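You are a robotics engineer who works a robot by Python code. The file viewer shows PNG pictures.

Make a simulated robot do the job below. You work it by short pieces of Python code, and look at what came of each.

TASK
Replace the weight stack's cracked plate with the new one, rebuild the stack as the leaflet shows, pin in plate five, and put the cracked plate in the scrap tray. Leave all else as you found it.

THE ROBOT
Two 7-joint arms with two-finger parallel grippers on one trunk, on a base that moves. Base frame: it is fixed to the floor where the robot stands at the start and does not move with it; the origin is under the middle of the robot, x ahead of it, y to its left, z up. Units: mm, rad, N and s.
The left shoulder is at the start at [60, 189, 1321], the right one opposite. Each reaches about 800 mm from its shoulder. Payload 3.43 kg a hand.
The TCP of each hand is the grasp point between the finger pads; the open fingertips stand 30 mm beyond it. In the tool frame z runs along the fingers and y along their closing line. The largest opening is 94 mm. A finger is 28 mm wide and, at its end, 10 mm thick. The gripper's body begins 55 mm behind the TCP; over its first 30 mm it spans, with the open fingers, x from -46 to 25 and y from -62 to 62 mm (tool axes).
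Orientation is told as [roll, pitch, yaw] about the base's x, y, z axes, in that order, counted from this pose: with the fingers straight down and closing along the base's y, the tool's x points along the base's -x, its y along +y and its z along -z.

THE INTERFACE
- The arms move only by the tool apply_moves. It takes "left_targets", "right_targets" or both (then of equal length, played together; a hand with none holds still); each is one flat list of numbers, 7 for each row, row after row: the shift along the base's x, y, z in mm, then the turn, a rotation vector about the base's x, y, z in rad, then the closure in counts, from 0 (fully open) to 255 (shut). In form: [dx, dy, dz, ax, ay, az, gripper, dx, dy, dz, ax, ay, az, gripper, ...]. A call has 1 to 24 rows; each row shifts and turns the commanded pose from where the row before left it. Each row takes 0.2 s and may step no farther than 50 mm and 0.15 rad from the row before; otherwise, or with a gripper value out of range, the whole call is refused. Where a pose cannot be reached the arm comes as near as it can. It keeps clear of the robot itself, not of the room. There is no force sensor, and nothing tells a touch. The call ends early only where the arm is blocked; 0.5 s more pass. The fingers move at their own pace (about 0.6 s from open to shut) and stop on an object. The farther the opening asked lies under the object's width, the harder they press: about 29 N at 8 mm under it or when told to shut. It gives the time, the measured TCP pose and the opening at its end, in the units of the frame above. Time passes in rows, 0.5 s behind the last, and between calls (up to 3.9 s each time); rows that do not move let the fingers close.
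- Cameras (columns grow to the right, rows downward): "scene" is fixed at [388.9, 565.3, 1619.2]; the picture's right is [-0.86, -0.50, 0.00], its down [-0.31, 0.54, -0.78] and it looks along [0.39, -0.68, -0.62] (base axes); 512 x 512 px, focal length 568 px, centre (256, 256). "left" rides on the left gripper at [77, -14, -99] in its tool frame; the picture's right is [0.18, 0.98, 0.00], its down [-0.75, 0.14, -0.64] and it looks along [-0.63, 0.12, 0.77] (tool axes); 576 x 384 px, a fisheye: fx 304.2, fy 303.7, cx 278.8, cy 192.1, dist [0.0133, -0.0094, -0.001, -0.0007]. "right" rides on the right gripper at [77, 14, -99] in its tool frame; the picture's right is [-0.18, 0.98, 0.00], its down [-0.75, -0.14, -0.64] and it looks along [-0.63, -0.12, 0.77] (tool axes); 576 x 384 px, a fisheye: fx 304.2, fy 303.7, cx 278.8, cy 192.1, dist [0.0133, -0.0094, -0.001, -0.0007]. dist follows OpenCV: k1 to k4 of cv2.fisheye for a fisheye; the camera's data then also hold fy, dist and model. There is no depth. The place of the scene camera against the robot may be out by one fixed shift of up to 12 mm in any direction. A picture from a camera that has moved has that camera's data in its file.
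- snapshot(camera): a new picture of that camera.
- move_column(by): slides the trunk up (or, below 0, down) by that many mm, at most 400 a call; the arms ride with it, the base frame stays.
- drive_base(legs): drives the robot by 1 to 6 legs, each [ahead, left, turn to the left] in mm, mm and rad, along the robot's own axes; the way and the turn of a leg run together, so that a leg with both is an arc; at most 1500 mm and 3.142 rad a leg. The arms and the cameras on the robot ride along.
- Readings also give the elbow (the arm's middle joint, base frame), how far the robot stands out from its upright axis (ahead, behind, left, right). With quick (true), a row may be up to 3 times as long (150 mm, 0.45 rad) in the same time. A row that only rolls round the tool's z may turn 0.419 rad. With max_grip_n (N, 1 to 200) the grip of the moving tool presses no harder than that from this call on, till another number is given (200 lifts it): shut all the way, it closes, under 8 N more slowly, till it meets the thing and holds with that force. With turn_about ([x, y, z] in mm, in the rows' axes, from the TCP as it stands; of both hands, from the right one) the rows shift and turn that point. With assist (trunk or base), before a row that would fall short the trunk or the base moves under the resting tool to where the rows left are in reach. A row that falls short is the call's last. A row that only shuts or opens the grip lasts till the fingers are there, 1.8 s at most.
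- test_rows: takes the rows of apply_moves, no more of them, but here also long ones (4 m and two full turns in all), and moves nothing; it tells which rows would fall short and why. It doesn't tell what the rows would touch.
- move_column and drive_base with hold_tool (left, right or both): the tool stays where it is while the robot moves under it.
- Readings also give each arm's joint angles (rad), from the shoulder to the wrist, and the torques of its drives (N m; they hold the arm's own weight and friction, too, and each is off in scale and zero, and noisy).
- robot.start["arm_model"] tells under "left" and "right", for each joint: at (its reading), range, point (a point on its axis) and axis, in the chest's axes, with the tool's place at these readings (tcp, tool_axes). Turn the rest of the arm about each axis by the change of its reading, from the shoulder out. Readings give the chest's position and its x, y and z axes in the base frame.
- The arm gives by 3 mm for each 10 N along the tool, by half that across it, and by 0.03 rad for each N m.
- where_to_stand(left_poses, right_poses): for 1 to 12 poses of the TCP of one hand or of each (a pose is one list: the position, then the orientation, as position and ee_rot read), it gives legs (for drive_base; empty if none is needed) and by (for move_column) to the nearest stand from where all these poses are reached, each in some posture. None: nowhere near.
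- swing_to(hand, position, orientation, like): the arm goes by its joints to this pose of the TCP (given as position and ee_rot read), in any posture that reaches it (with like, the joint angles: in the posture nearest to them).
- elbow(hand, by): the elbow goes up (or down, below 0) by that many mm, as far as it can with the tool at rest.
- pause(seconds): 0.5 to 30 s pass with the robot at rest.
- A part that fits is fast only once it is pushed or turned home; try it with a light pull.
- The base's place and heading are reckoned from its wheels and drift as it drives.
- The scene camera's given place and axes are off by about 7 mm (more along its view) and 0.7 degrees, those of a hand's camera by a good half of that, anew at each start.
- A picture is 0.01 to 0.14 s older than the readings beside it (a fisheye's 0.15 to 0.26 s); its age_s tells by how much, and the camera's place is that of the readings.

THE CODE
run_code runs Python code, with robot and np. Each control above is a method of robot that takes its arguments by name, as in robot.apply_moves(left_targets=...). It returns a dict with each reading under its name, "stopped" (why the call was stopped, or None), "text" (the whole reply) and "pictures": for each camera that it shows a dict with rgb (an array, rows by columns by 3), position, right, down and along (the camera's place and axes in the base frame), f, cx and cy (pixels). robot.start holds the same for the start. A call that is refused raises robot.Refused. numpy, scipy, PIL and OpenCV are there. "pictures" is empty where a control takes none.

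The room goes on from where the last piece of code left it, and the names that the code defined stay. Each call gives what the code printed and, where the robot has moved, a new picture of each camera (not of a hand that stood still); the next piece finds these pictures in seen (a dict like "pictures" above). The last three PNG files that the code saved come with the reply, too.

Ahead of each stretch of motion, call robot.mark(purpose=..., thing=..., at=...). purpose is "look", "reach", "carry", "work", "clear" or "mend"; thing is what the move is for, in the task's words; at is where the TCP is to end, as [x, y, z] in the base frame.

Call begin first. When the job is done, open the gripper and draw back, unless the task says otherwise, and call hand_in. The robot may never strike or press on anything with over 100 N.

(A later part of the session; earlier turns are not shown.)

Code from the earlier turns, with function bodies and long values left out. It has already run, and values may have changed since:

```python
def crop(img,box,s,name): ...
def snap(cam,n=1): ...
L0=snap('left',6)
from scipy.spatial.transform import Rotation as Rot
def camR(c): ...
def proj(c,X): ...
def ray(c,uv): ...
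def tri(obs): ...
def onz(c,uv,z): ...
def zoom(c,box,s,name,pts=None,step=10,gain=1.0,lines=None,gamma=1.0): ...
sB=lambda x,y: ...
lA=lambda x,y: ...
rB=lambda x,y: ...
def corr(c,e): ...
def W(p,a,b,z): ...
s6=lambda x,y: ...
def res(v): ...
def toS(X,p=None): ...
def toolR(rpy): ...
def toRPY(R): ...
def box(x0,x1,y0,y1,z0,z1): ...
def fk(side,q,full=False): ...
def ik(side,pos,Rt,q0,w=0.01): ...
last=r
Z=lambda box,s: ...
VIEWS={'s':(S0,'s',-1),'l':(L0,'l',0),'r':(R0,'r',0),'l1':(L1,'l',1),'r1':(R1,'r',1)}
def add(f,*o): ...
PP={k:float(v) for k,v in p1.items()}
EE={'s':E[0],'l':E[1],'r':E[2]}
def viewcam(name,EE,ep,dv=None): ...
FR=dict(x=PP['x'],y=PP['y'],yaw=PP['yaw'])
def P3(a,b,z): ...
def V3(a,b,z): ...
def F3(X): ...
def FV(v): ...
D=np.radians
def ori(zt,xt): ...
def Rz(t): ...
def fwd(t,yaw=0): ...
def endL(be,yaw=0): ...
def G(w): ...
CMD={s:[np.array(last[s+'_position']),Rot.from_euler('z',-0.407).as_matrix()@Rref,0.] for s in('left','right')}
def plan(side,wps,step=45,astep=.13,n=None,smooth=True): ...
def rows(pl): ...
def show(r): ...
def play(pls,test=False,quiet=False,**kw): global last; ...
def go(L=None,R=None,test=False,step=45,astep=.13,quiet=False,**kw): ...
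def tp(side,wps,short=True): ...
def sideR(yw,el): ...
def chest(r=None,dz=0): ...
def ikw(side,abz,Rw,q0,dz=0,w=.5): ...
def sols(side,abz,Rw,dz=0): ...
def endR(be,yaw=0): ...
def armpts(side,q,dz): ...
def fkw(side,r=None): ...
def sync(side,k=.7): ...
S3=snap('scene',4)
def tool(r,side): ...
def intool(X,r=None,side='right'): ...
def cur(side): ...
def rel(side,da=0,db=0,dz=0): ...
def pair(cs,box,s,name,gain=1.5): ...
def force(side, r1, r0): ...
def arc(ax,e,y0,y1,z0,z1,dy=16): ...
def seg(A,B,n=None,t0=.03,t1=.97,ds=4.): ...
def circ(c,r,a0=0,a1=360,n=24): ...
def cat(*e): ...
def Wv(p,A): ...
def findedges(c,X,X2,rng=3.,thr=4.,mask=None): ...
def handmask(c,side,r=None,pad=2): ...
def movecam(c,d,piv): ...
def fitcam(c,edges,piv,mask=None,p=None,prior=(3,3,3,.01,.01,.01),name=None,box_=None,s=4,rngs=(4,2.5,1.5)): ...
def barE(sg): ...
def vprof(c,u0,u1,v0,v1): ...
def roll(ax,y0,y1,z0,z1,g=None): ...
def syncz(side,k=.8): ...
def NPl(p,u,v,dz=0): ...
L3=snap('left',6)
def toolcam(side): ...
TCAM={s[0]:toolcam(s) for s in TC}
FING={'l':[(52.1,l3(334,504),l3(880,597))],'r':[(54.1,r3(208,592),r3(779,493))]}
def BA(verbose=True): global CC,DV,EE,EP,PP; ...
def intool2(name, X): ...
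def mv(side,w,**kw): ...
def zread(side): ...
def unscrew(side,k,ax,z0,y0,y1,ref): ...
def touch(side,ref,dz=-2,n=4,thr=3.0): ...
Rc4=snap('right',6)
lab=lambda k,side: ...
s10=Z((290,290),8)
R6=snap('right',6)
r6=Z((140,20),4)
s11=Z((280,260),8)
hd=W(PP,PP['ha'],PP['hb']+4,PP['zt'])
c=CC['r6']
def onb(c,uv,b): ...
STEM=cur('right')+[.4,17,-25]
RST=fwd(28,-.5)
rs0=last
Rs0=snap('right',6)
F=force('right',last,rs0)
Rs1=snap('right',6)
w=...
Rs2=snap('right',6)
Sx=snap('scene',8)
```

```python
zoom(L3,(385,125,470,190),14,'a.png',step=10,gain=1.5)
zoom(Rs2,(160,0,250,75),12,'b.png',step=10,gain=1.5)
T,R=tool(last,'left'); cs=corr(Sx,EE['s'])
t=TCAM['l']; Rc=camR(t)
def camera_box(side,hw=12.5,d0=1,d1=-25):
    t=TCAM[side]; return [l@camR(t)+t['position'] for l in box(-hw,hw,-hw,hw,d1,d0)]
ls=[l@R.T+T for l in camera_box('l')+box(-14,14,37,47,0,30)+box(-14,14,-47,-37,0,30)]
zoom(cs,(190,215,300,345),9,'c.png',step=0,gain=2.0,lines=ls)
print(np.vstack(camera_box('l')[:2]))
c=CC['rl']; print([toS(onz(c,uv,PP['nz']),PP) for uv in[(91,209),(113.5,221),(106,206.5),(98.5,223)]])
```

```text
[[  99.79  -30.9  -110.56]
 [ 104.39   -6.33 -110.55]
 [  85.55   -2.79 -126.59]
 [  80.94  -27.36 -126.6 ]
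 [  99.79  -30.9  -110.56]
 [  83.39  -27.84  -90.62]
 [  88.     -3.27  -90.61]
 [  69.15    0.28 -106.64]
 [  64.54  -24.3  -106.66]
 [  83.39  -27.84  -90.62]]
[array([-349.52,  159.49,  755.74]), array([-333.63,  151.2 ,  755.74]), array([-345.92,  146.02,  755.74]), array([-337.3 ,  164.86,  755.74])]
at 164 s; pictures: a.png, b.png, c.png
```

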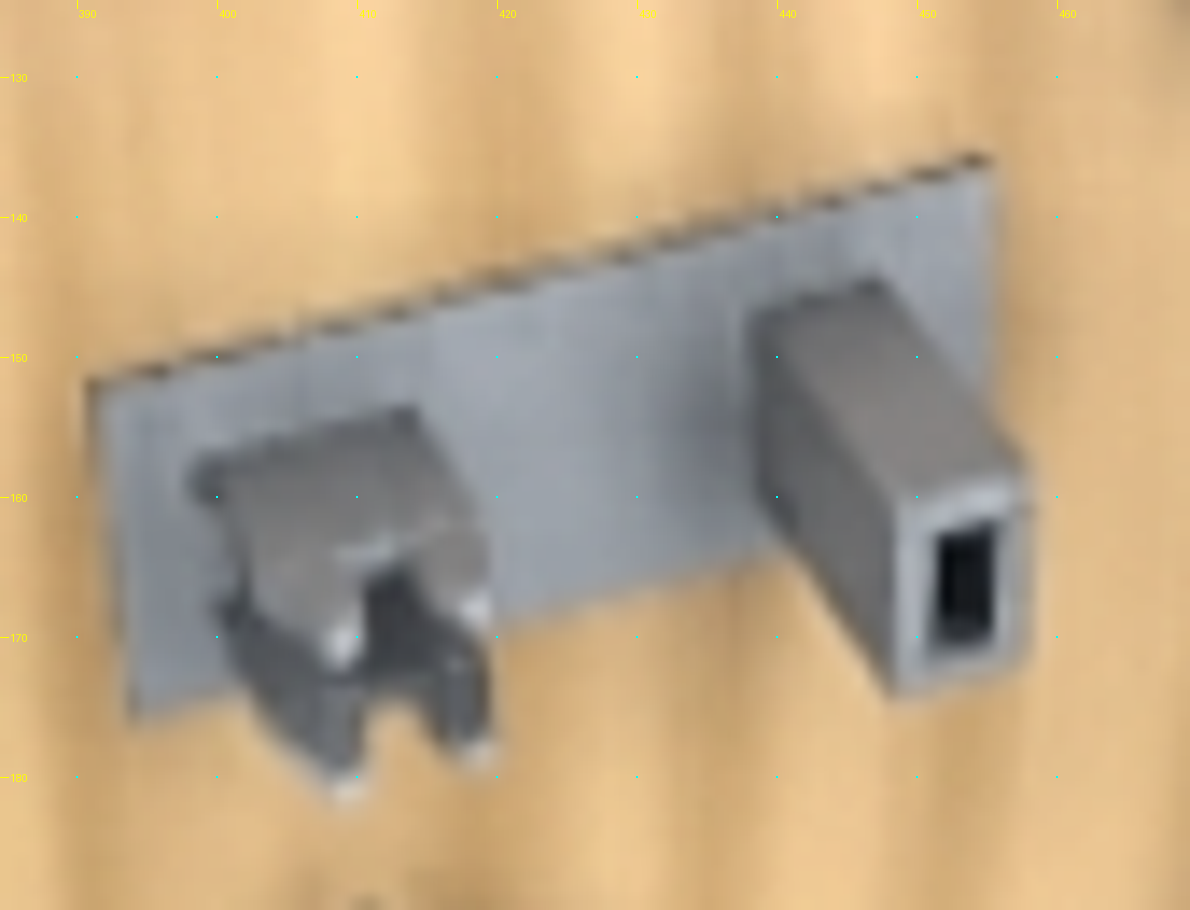

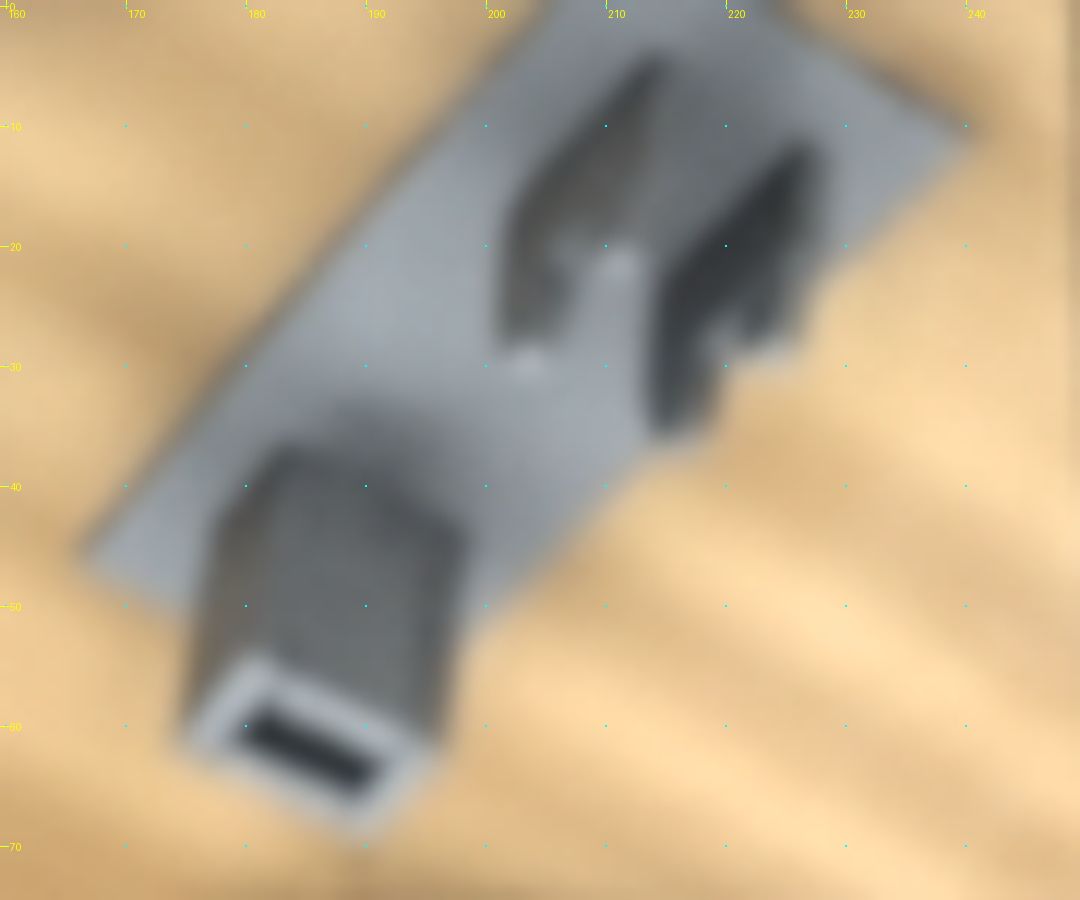

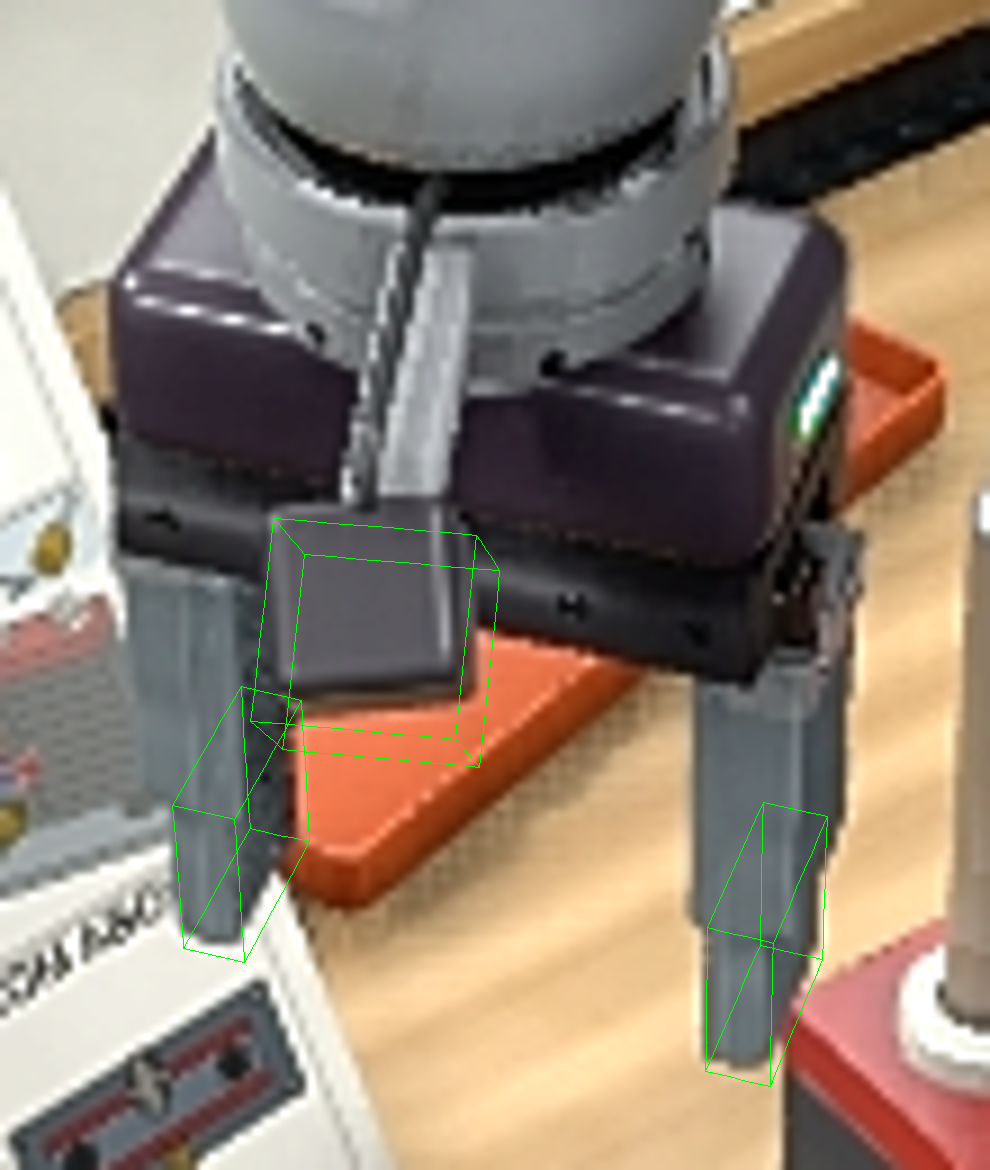

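```python
def plateR(phi,yaw=0): return Rz(yaw)@ori((0,np.sin(D(phi)),-np.cos(D(phi))),(1,0,0))
def fill(b,n=9):
    g=np.stack(np.meshgrid(*[np.linspace(b[2*i],b[2*i+1],n) for i in range(3)]),-1).reshape(-1,3); return g
camP=fill((-12.5,12.5,-12.5,12.5,-25,1),13)@camR(TCAM['l'])+TCAM['l']['position']
boxP=fill((-47,-25,-16,16,-108,-56),13)
th_=np.linspace(0,6.28,40); wrP=np.vstack([np.c_[r*np.cos(th_),r*np.sin(th_),0*th_+z] for r,z in((35,-110),(39,-150),(42,-180),(42,-205))])
for phi in(3,4,5,6):
    for off in(0,6,10,14):
        R=plateR(phi); out=[]
        for Pp in(camP,boxP,wrP):
            q=np.array([FV(R@(p-[0,0,25])) for p in Pp])+[-off,0,0]
            out.append(min(np.hypot(q[:,0]-75,q[:,1]).min(),np.hypot(q[:,0]+75,q[:,1]).min())-8)
        print(phi,off,np.round(out,1),end=' | ')
    print()
for uv1,uv2,n in[((190,44),None,'')]: pass
c=CC['l3']
for z in(150,200,250,300): print(z,[toS(onz(c,uv,z),PP).round(0)[:2] for uv in[(190,44),(131,85),(192,139),(130,95)]])
c=corr(Rc4,EE['r'])
for z in(150,200,250,300): print(z,[toS(onz(c,uv,z),PP).round(0)[:2] for uv in[(415,26),(480,28),(506,55),(412,178),(470,168)]])
```

```text
3 0 [-0.6 20.  25.8] | 3 6 [ 0.2 14.  20.1] | 3 10 [ 0.8 10.  16.2] | 3 14 [ 1.4  6.  12.2] | 
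4 0 [ 1.6 20.  26.4] | 4 6 [ 2.4 14.  20.5] | 4 10 [ 2.9 10.  16.6] | 4 14 [ 3.4  6.  12.7] | 
5 0 [ 3.8 20.  27.1] | 5 6 [ 4.5 14.  21.3] | 5 10 [ 4.9 10.  17.5] | 5 14 [ 5.4  6.  13.7] | 
6 0 [ 6.  20.  28.1] | 6 6 [ 6.6 14.  22.4] | 6 10 [ 7.  10.  18.8] | 6 14 [ 7.4  6.  14.9] | 
150 [array([  56., -343.]), array([  12., -636.]), array([-302., -513.]), array([ -23., -664.])]
200 [array([  60., -326.]), array([  19., -605.]), array([-281., -488.]), array([ -15., -631.])]
250 [array([  65., -309.]), array([  25., -574.]), array([-260., -463.]), array([  -6., -599.])]
300 [array([  69., -291.]), array([  32., -544.]), array([-238., -438.]), array([   2., -567.])]
150 [array([-334., -393.]), array([-328., -587.]), array([-252., -688.]), array([ 140., -399.]), array([ 136., -617.])]
200 [array([-344., -372.]), array([-338., -552.]), array([-268., -646.]), array([  96., -378.]), array([  93., -580.])]
250 [array([-355., -350.]), array([-349., -517.]), array([-284., -604.]), array([  53., -356.]), array([  50., -543.])]
300 [array([-365., -329.]), array([-360., -482.]), array([-300., -562.]), array([   9., -334.]), array([   7., -506.])]
at 164 s; pictures: none, as the robot has not moved
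```

```python
sync('left',.6)
C0_=F3(W(PP,0,0,0)); YW=float(np.degrees(PP['yaw']-FR['yaw'])); print(C0_,YW)
RP=plateR(5,YW)
w=[((130,-15,1118),fwd(0,-75),G(72)),((0,0,1115),RP),((C0_[0]-5,C0_[1]-2.1,1060),None,None,30),((C0_[0]-5,C0_[1]-2.1,990),None,None,20),(None,None,None)]
go(L=w,test=True)
robot.mark(purpose="reach",thing="top plate",at=list(P3(-5,0,939)))
go(L=w)
L4=snap('left',6); l4r=last; Sx=snap('scene',6)
zoom(L4,(140,0,440,260),4,'b.png',step=20,gain=1.4)
zoom(Sx,(260,200,400,360),7,'a.png',step=20,gain=1.5)
```

```text
[-0.43  1.77  0.  ] -0.32084533934390413
left 13 every row is in reach
left at [ -3.9  -0.8 990.5] err [ 1.6 -0.5  0.5] rot err deg [0.01 0.17 0.12] w 72.0 q [-0.208, 0.682, 0.534, 1.813, -0.677, 0.03, -0.702] tq [-0.14, -12.34, -7.42, -1.77, -0.01, -0.19, 0.01] elbow [   8.  -83. 1463.]
right at [-301.5   -9.2 1134.8] err [-1.5  0.8 -0.2] rot err deg [-0.02 -0.06  0.08] w 39.5 q [0.237, 0.534, -0.035, 2.436, -1.583, -0.45, 0.442] tq [0.36, -11.82, -6.72, -2.75, 0.22, -0.59, -0.02] elbow [-361. -156. 1576.]
t 167.0 stopped None chest [-130.8 -396.1 1314. ]
at 167 s; pictures: scene, left, b.png, a.png
```

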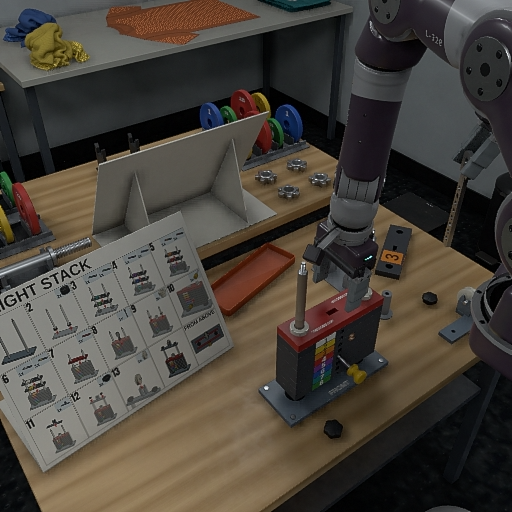

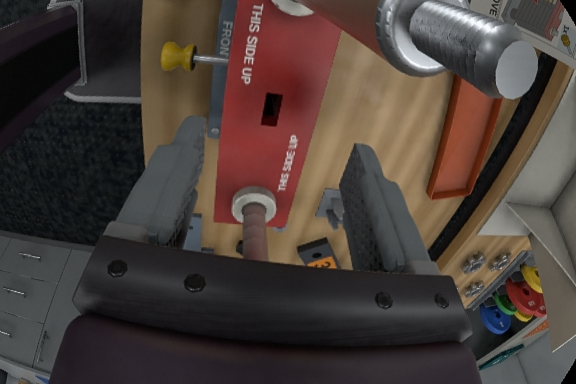

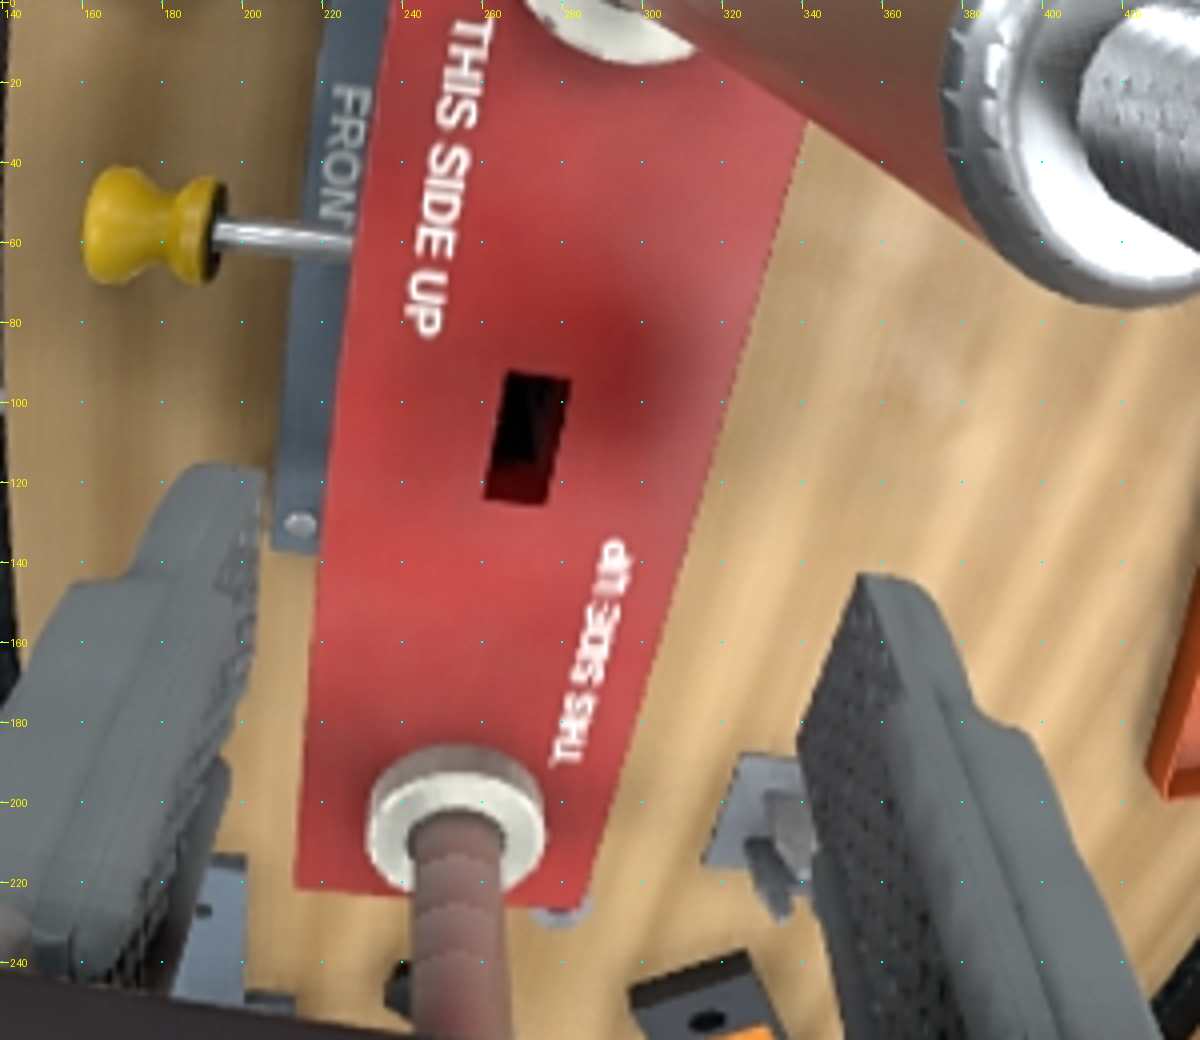

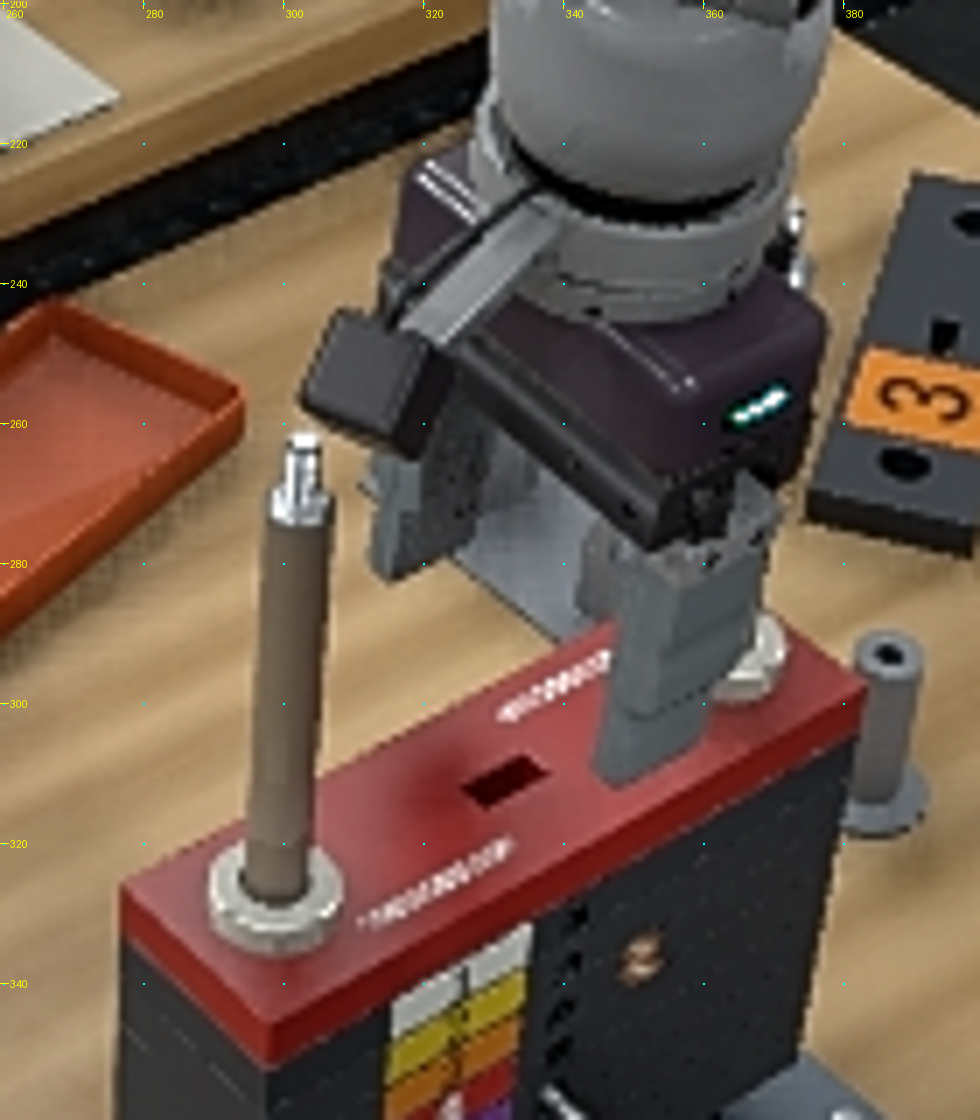

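```python
l4=Z((140,0),4)
VIEWS['l4']=(L4,'l',1)
PP.update(sl=10.5,sw=5.)
add(lambda p:W(p,-p['L'],-p['Wd'],p['zt']),('l4',l4(294,888)))
add(lambda p:W(p,-p['L'],p['Wd'],p['zt']),('l4',l4(586,909)))
for sa,sb,uv in((1,-1,(506,371)),(1,1,(571,380)),(-1,-1,(482,499)),(-1,1,(547,505))):
    add((lambda sa,sb:lambda p:W(p,sa*p['sl'],sb*p['sw'],p['zt']))(sa,sb),('l4',l4(*uv)))
add(lambda p:W(p,-p['boL'],-p['boW'],p['zbo']),('l4',l4(300,525)))
add(lambda p:W(p,-p['BL'],-p['BW'],p['zb']),('l4',l4(272,550)))
add(lambda p:W(p,p['rs'],0,p['ztip']),('l4',(516,69.5)))
add(lambda p:W(p,-p['rs'],0,p['zcol']),('l4',l4(457,834)))
add(lambda p:W(p,0,0,p['zt']),('s',Z((260,200),7)(505,780)))
FING['l'].append((72,l4(266,472),l4(859,574)))
BA()
for nm,X in(('centre',W(PP,0,0,PP['zt'])),('tip',W(PP,75,0,PP['ztip']))): print(nm,intool2('l4',X),FV(CMD['left'][1]@intool2('l4',X)))
print('cam',toS(CC['l4']['position'],PP))
for dz in(0,-80,-140):
    print(dz,[ikw('left',(-5,0,z),RP,[-.2,.6,.3,1.8,0,.4,-1.4],dz,w=2)[0][[2,4,5]] for z in(890,940,1000,1110)], ikw('left',(240,-20,770),plateR(0),[.5,.9,.3,1.5,0,.4,-1.9],dz,w=2)[0][[2,4,5,6]])
```

```text
s 33 rms 0.35; l 18 rms 0.63; r 14 rms 0.6; l1 12 rms 0.3; r1 23 rms 0.44; r2 9 rms 0.4; r3 7 rms 0.23; rl 1 rms 0.18; l3 9 rms 0.31; r4 7 rms 0.46; r5 16 rms 0.46; r6 9 rms 0.43; l4 10 rms 0.44; fing l [ 0.5   0.28 -0.36 -0.14]
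fing l [-0.12  0.18  0.01 -0.47]
fing r [-0.88 -0.26 -0.68 -0.01]
fing r [ 1.08 -0.43 -0.03  1.1 ]
{'x': (653.8, 0.5), 'y': (-135.9, 0.4), 'yaw': (-0.4231, 0.0021), 'L': (99.4, 0.2), 'Wd': (28.6, 0.2), 'zt': (920.5, 1.1), 'BL': (124.4, 0.4), 'BW': (49.5, 0.4), 'zb': (749.9, 1.4), 'boL': (112.2, 0.3), 'boW': (40.2, 0.3), 'zbo': (754.3, 1.3), 'rs': (74.9, 0.2), 'zk': (1076.3, 1.1), 'CL': (99.6, 0.2), 'CW': (17.9, 0.1), 'zc': (1060.1, 1.1), 'zcol': (928.5, 1.1), 'zbot': (777.2, 1.2), 'pha': (-225.2, 0.7), 'phb': (60.2, 0.8), 'phz': (799.8, 1.7), 'n1a': (-341.7, 0.7), 'n1b': (155.0, 0.9), 'n2a': (-467.2, 0.8), 'n2b': (237.2, 1.0), 'nz': (755.8, 1.3), 'sha': (-225.1, 0.9), 'shb': (240.2, 1.8), 'shz': (793.4, 2.5), 'fx': (13.1, 0.6), 'fz': (27.2, 1.0), 'th': (15.9, 0.1), 'la0': (15.5, 0.2), 'la1': (60.1, 0.2), 'pb': (-56.7, 0.7), 'pz': (829.9, 1.2), 'pa': (0.0, 0.3), 'ztip': (1066.3, 1.1), 'hw': (17.9, 0.2), 'ha': (-0.2, 0.3), 'hb': (-2.7, 0.5), 'sl': (10.7, 0.2), 'sw': (4.9, 0.2)}
s [-16.06  -9.37  17.19  -0.12  -0.39  -0.45]
l [ 0.42 -1.48 -1.14 -0.1  -0.04  0.11]
r [-1.45 -1.56  1.25  0.11 -0.1  -0.35]
centre in FR [-0.65  1.48  0.  ] dyaw -0.3057302236046749
centre [ 3.39 -4.44 69.06] [  3.38   1.62 -69.18]
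tip [ 78.56   8.59 -76.1 ] [78.55  2.37 76.56]
cam [  75.22  -24.41 1087.48]
0 [array([ 0.46,  0.15, -0.11]), array([ 0.38,  0.21, -0.08]), array([ 0.64, -0.21,  0.08]), array([ 0.34, -0.06,  0.29])] [ 0.35  0.    0.12 -2.09]
-80 [array([ 0.79, -0.25,  0.07]), array([ 0.54, -0.17,  0.09]), array([ 0.39, -0.08,  0.21]), array([ 0.23, -0.03,  0.54])] [ 0.43  0.    0.1  -2.09]
-140 [array([ 0.5 , -0.15,  0.11]), array([ 0.39, -0.08,  0.21]), array([ 0.3 , -0.05,  0.38]), array([ 0.15, -0.02,  0.74])] [ 0.44  0.    0.13 -2.09]
at 167 s; pictures: none, as the robot has not moved
```

```python
r=robot.move_column(by=-150,hold_tool='both'); last=r; show(r); print(r['stopped'])
def plateE(z,a0=-97,a1=60,hole=True,slot=True,far=True):
    e=[seg((a0,-28.3,z),(a1,-28.3,z)),seg((a0,28.3,z),(a1,28.3,z))]
    if far: e+=[seg((-99.7,-27,z),(-99.7,-15,z),n=4),seg((-99.7,16,z),(-99.7,27,z),n=4)]
    if slot: e+=[seg((10.7,-5,z),(10.7,5,z),n=3,t0=.25,t1=.75),seg((-10.7,-5,z),(-10.7,5,z),n=3,t0=.25,t1=.75),seg((-10.7,-4.9,z),(10.7,-4.9,z),n=5,t0=.15,t1=.85),seg((-10.7,4.9,z),(10.7,4.9,z),n=5,t0=.15,t1=.85)]
    return cat(*e)
def hcam(c,side,r=None):
    # camera data from the hand's reading and the calibrated mount
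    T,R=tool(r or last,side); t=corr(TCAM[side[0]],EE[side[0]]); c=dict(c)
    c['position']=T+R@t['position']; c['right'],c['down'],c['along']=camR(t)@R.T
    return c
def locate(c,side,edges,r=None,p=None,name=None,prior=(2,2,2,.004,.004,.004),rngs=(6,3,1.5),**kw):
    r=r or last; T,R=tool(r,side); c=hcam(c,side,r)
    d,c2,inf=fitcam(c,edges,T,handmask(c,side,r),p=p,prior=np.array(prior),name=name,rngs=rngs,**kw)
    return T+d[:3],Rot.from_rotvec(d[3:]).as_matrix()@R,inf,c2
L5=snap('left',6)
for c,rr in((L4,l4r),(L5,last)):
    T,R,inf,c2=locate(c,'left',plateE(PP['zt']),rr,name='a.png'); print(toS(T,PP),np.degrees(FV(Rot.from_matrix(R@RP.T).as_rotvec())),inf)
```

```text
left at [ -4.   -0.8 990.8] err [ 1.5 -0.4  0.8] rot err deg [0.01 0.17 0.12] w 72.0 q [-0.208, 0.545, -0.084, 2.258, -0.058, 0.333, -1.323] tq [0.12, -10.57, -6.98, -3.47, -0.08, -0.12, 0.02] elbow [  23. -158. 1427.]
right at [-301.5   -9.2 1135.8] err [-1.5  0.8  0.8] rot err deg [-0.12  0.08  0.08] w 39.5 q [0.236, 0.113, -0.077, 2.304, -2.433, -0.733, 1.433] tq [0.33, -8.16, -6.87, -5.62, 0.71, 0.05, -0.03] elbow [-333. -278. 1482.]
t 170.5 stopped None chest [-130.6 -396.7 1164.4]
None
[ -4.06  -0.6  986.03] [ 0.38 -0.81  0.11] (95, 0.19)
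[ -3.75  -1.05 986.2 ] [ 0.12 -0.82  0.06] (93, 0.17)
at 171 s; pictures: scene, a.png
```

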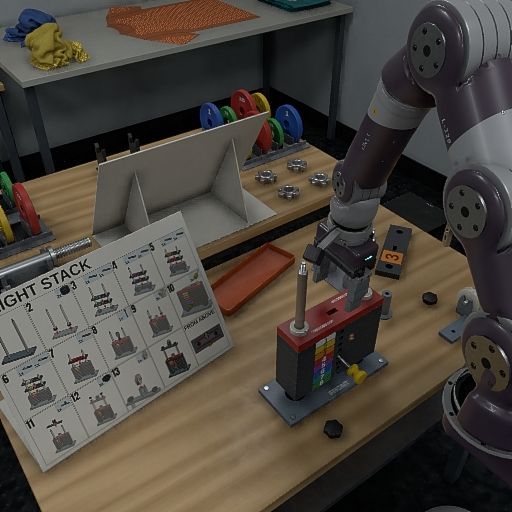

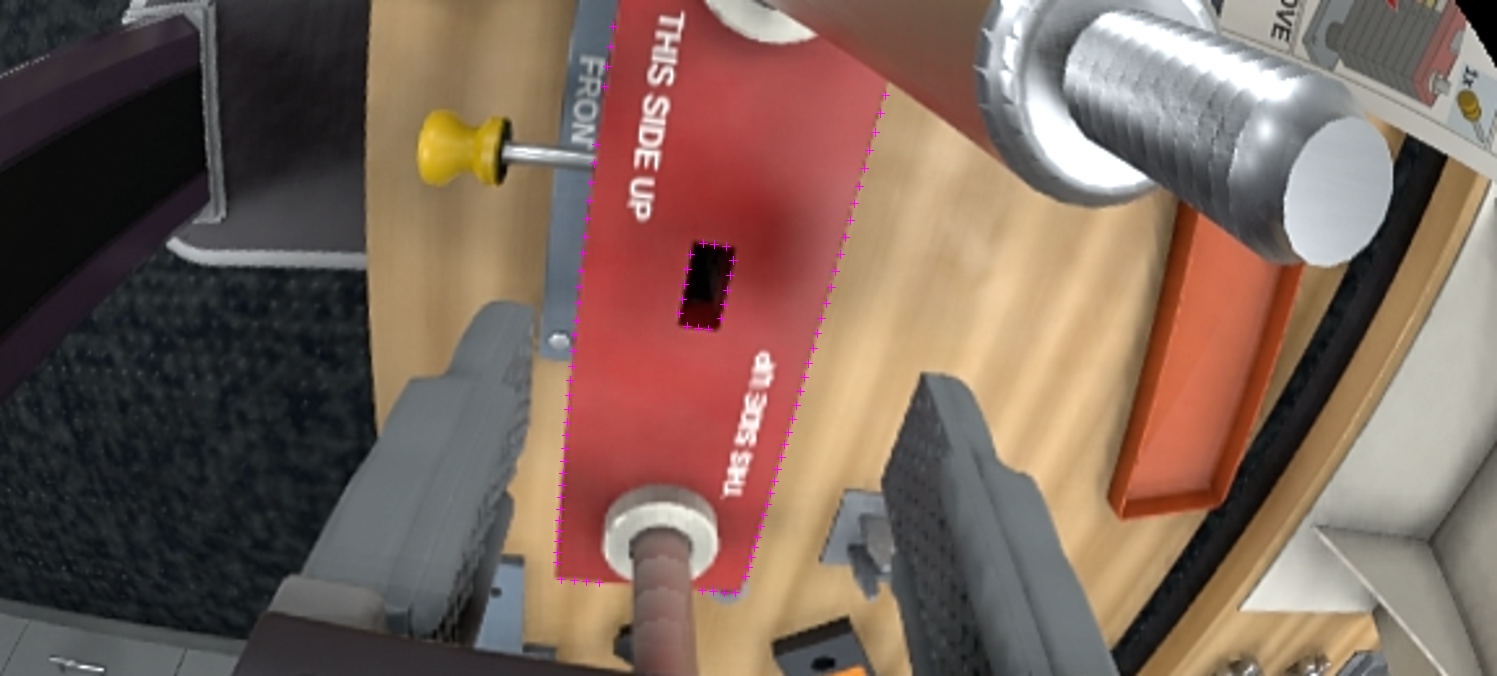

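```python
r0=last
GP=cur('left')+[-1.3,-.7,-51]
go(L=[(tuple(GP+[0,0,20]),None,None,10)],quiet=True); F=force('left',last,r0); print(F,F3(last['left_position']))
if np.abs(F).max()<5:
    go(L=[(tuple(GP),None,None,7),(None,None,None)],quiet=True); F=force('left',last,r0); print(F,F3(last['left_position']))
    Lt0=snap('left',6); lt0=last
if np.abs(F).max()<5:
    go(L=[(None,None,255),(None,None,255)]); print(force('left',last,lt0))
    Lt1=snap('left',6); lt1=last
Sx=snap('scene',6)
zoom(Sx,(270,230,390,370),8,'a.png',step=0,gain=1.5)
```

```text
[ 1.6  0.8 -0.4] [ -4.37  -1.47 957.8 ]
[ 2.6  1.1 -0.3] [ -4.8   -0.73 938.5 ]
left at [ -5.1  -1.  938.7] err [ 1.6  0.  -0.3] rot err deg [0.13 0.23 0.12] w 58.8 q [-0.211, 0.665, -0.014, 2.222, -0.103, 0.185, -1.272] tq [-0.01, -10.53, -6.53, -2.64, -0.17, -0.18, 0.15] elbow [  13. -120. 1395.]
right at [-303.2   -8.4 1135.4] err [-3.2  1.6  0.4] rot err deg [ 0.02 -0.03  0.11] w 39.5 q [0.236, 0.115, -0.075, 2.306, -2.431, -0.733, 1.431] tq [0.31, -8.42, -7.29, -5.83, 0.6, -0.06, 0.01] elbow [-331. -280. 1479.]
t 173.4 stopped None chest [-130.7 -396.7 1164.4]
[-2.2 -0.9  1.8]
at 173 s; pictures: scene, left, a.png
```

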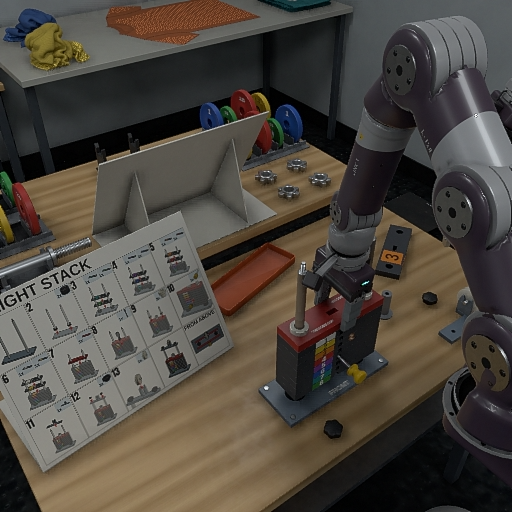

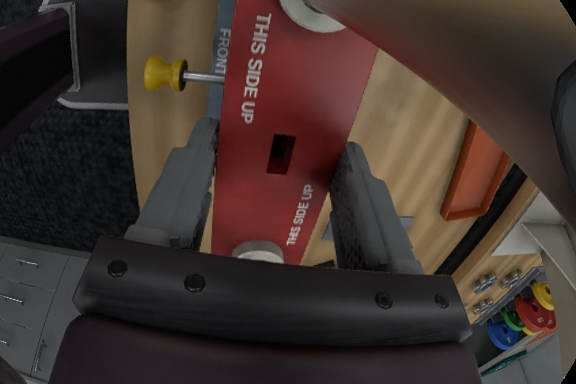

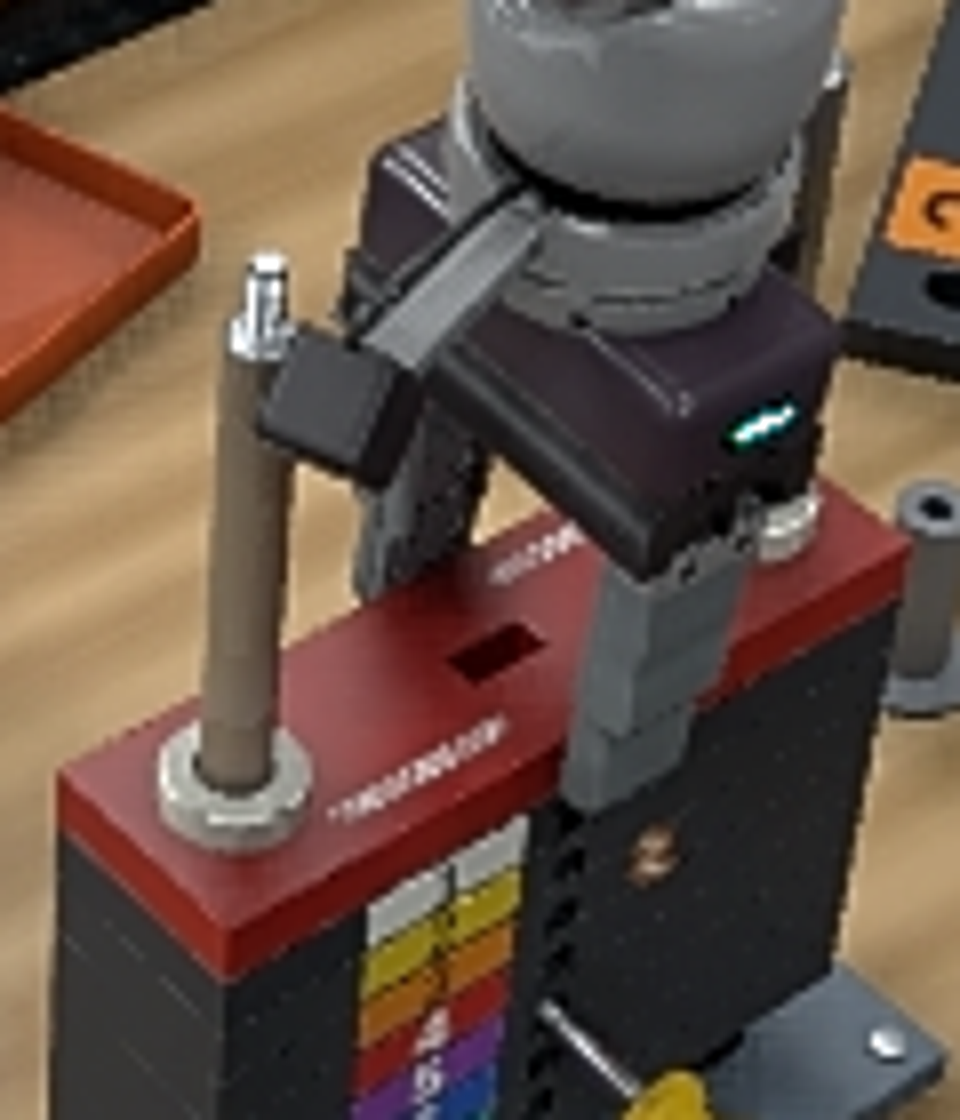

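```python
def plateE(z,a0=-97,a1=60,slot=True,far=True,w=29.0):
    e=[seg((a0,-w,z),(a1,-w,z)),seg((a0,w,z),(a1,w,z))]
    if far: e+=[seg((-100,-27,z),(-100,-15,z),n=4),seg((-100,16,z),(-100,27,z),n=4)]
    if slot: e+=[seg((11,-5,z),(11,5,z),n=4,t0=.25,t1=.75),seg((-11,-5,z),(-11,5,z),n=4,t0=.25,t1=.75),seg((-11,-5,z),(11,-5,z),n=6,t0=.15,t1=.85),seg((-11,5,z),(11,5,z),n=6,t0=.15,t1=.85)]
    return cat(*e)
robot.mark(purpose="carry",thing="top plate",at=list(P3(245,-95,760)))
go(L=[(rel('left',0,0,12),None,None,4),(None,None,None)]); print(force('left',last,lt1))
Lt2=snap('left',6); lt2=last; Sx=snap('scene',6)
pair([Lt1,Lt2],(190,0,400,270),3.6,'b.png')
zoom(Sx,(270,230,390,370),8,'a.png',step=0,gain=1.5)
```

```text
left at [ -5.5  -1.8 951.4] err [ 1.2 -0.8  0.4] rot err deg [0.24 0.12 0.12] w 58.8 q [-0.211, 0.63, -0.024, 2.234, -0.079, 0.22, -1.297] tq [-0.2, -15.28, -9.62, -4.38, -0.09, -0.36, 0.06] elbow [  17. -131. 1404.]
right at [-301.7   -8.4 1135.1] err [-1.7  1.6  0.1] rot err deg [ 0.02 -0.03  0.11] w 39.5 q [0.236, 0.112, -0.077, 2.307, -2.433, -0.733, 1.433] tq [0.39, -8.14, -7.09, -5.76, 0.65, 0.0, -0.03] elbow [-333. -282. 1482.]
t 174.5 stopped None chest [-130.1 -396.  1165.7]
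[  0.8   0.4 -13.5]
at 175 s; pictures: scene, left, b.png, a.png
```

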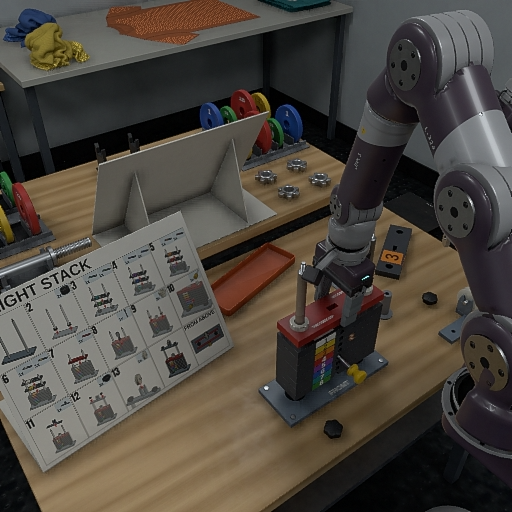

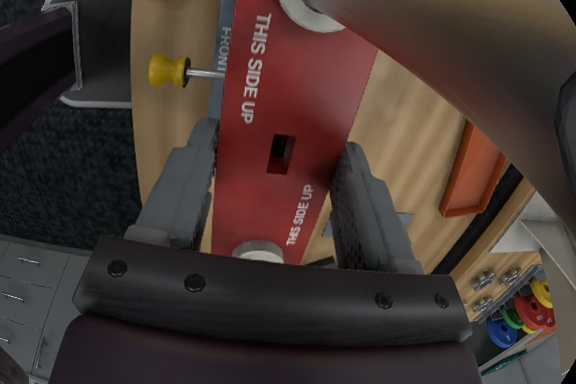

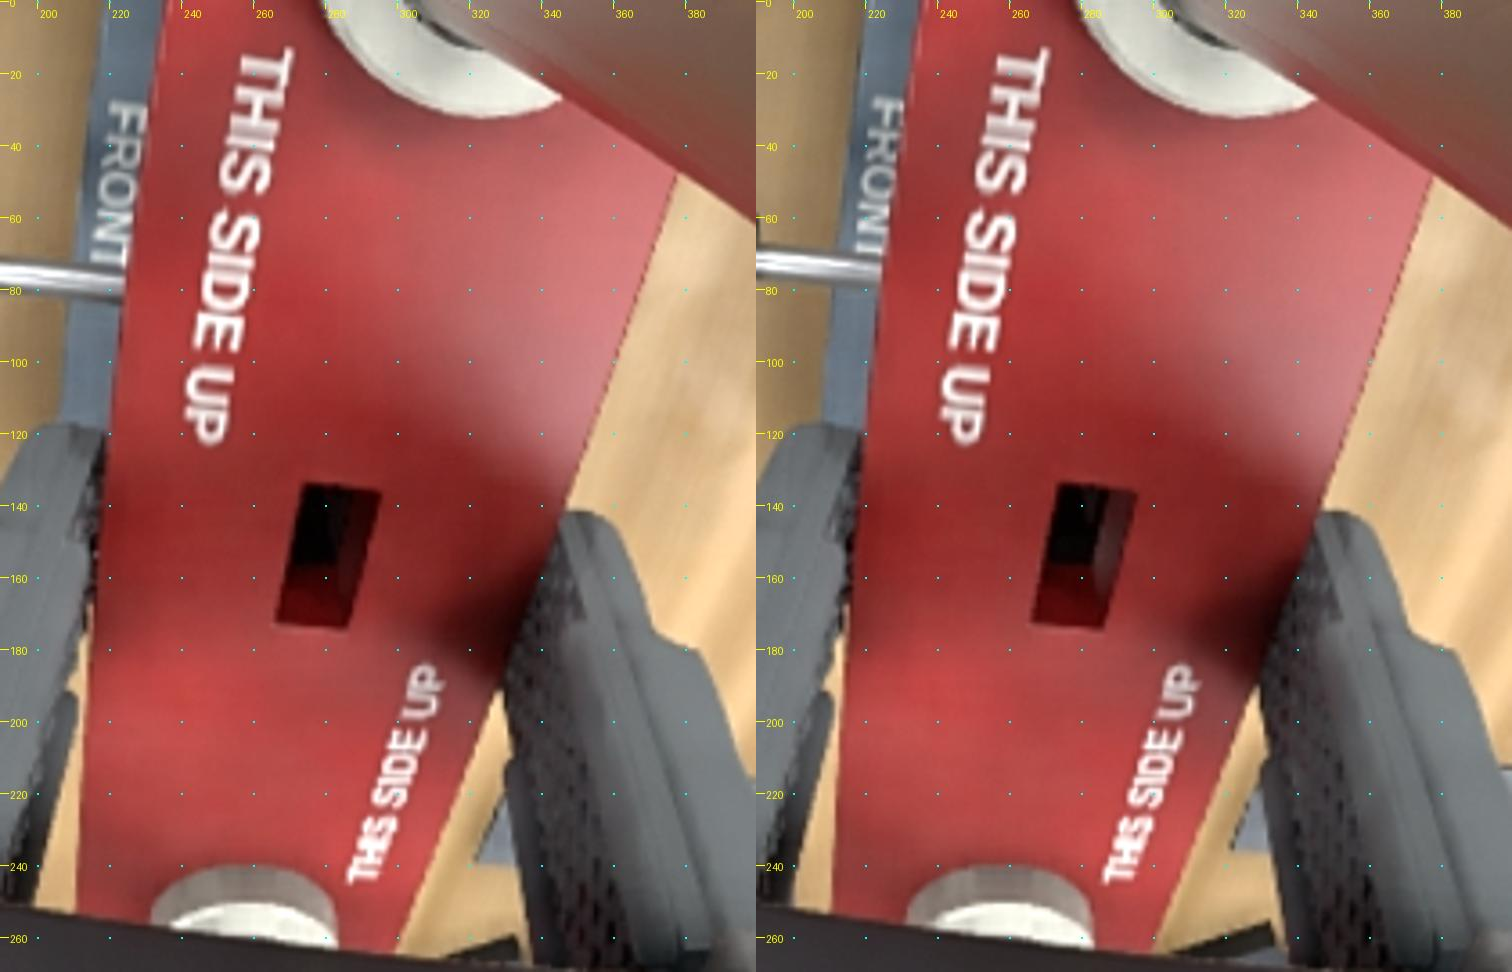

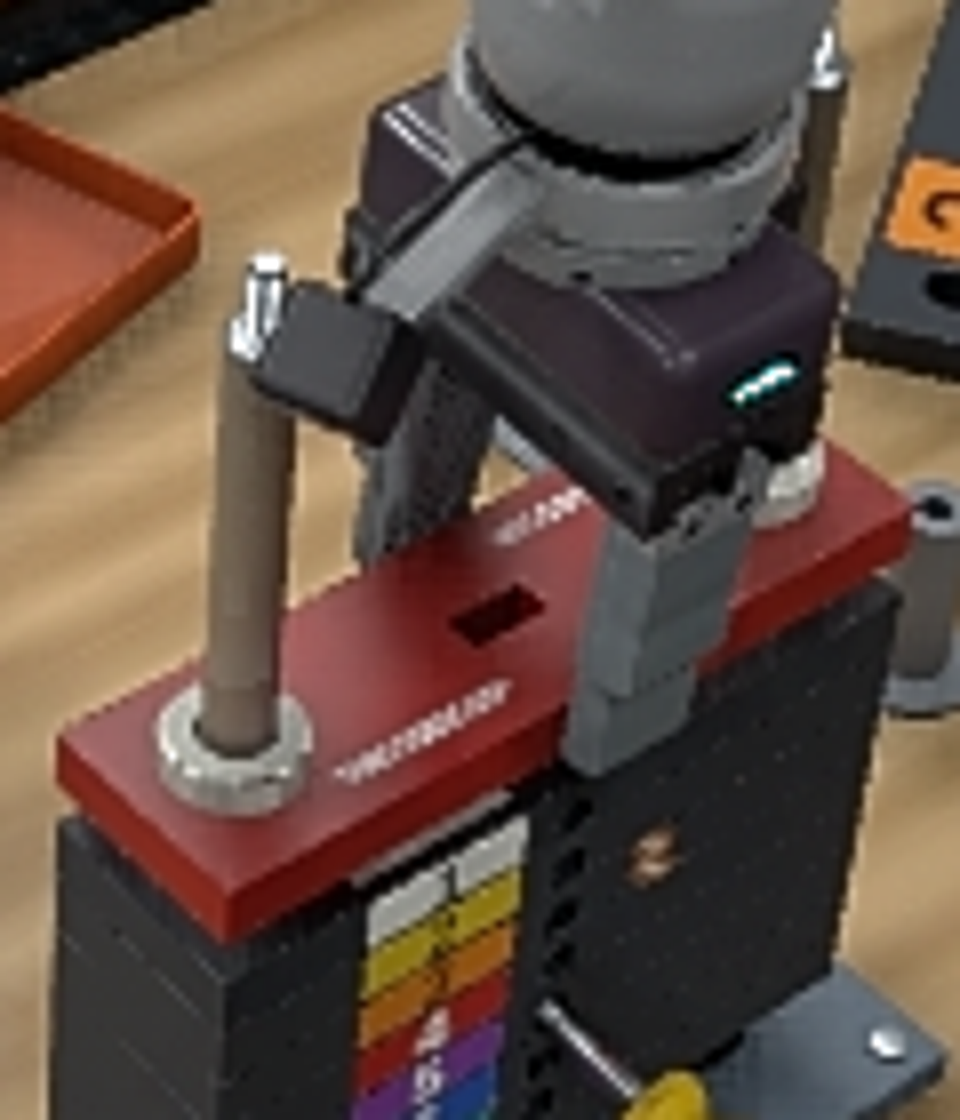

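```python
go(L=[(tuple(GP+[0,0,40]),None,None,14),(tuple(GP+[0,0,138]),None,None,25),(None,None,None)]); F=force('left',last,lt2); print(F)
Lt3=snap('left',6); lt3=last
SL={'top':np.array([300,-96.]),'p':np.array([300,-10.]),'c':np.array([300,76.])}
def topark(xy,z):
    return [(tuple(np.r_[GP[:2],1114]),None,None,14),((60,-25,1122),None,None,30),((205,xy[1]*.8,1110),None),((xy[0]-15,xy[1],1020),None),((xy[0],xy[1],880),None),((xy[0],xy[1],z+35),None,None,32),((xy[0],xy[1],z),None,None,12)]
w=topark(SL['top'],780)
go(L=w,test=True)
pair([Lt2,Lt3],(190,0,400,270),3.6,'b.png')
```

```text
left at [  -4.    -0.6 1078. ] err [2.7 0.4 1. ] rot err deg [ 0.65 -0.06  0.3 ] w 58.0 q [-0.208, 0.358, -0.155, 2.213, -0.024, 0.648, -1.356] tq [-0.2, -14.13, -10.19, -8.05, -0.45, -0.76, 0.04] elbow [  35. -221. 1463.]
right at [-302.    -8.5 1134.8] err [-2.   1.5 -0.2] rot err deg [ 0.02 -0.03  0.11] w 39.5 q [0.236, 0.115, -0.075, 2.306, -2.431, -0.733, 1.431] tq [0.27, -8.88, -7.11, -5.56, 0.63, -0.06, -0.01] elbow [-333. -278. 1482.]
t 176.4 stopped None chest [-130.5 -396.2 1166. ]
[-1.5 -3.4 -2.3]
left 23 every row is in reach
at 176 s; pictures: scene, left, b.png
```

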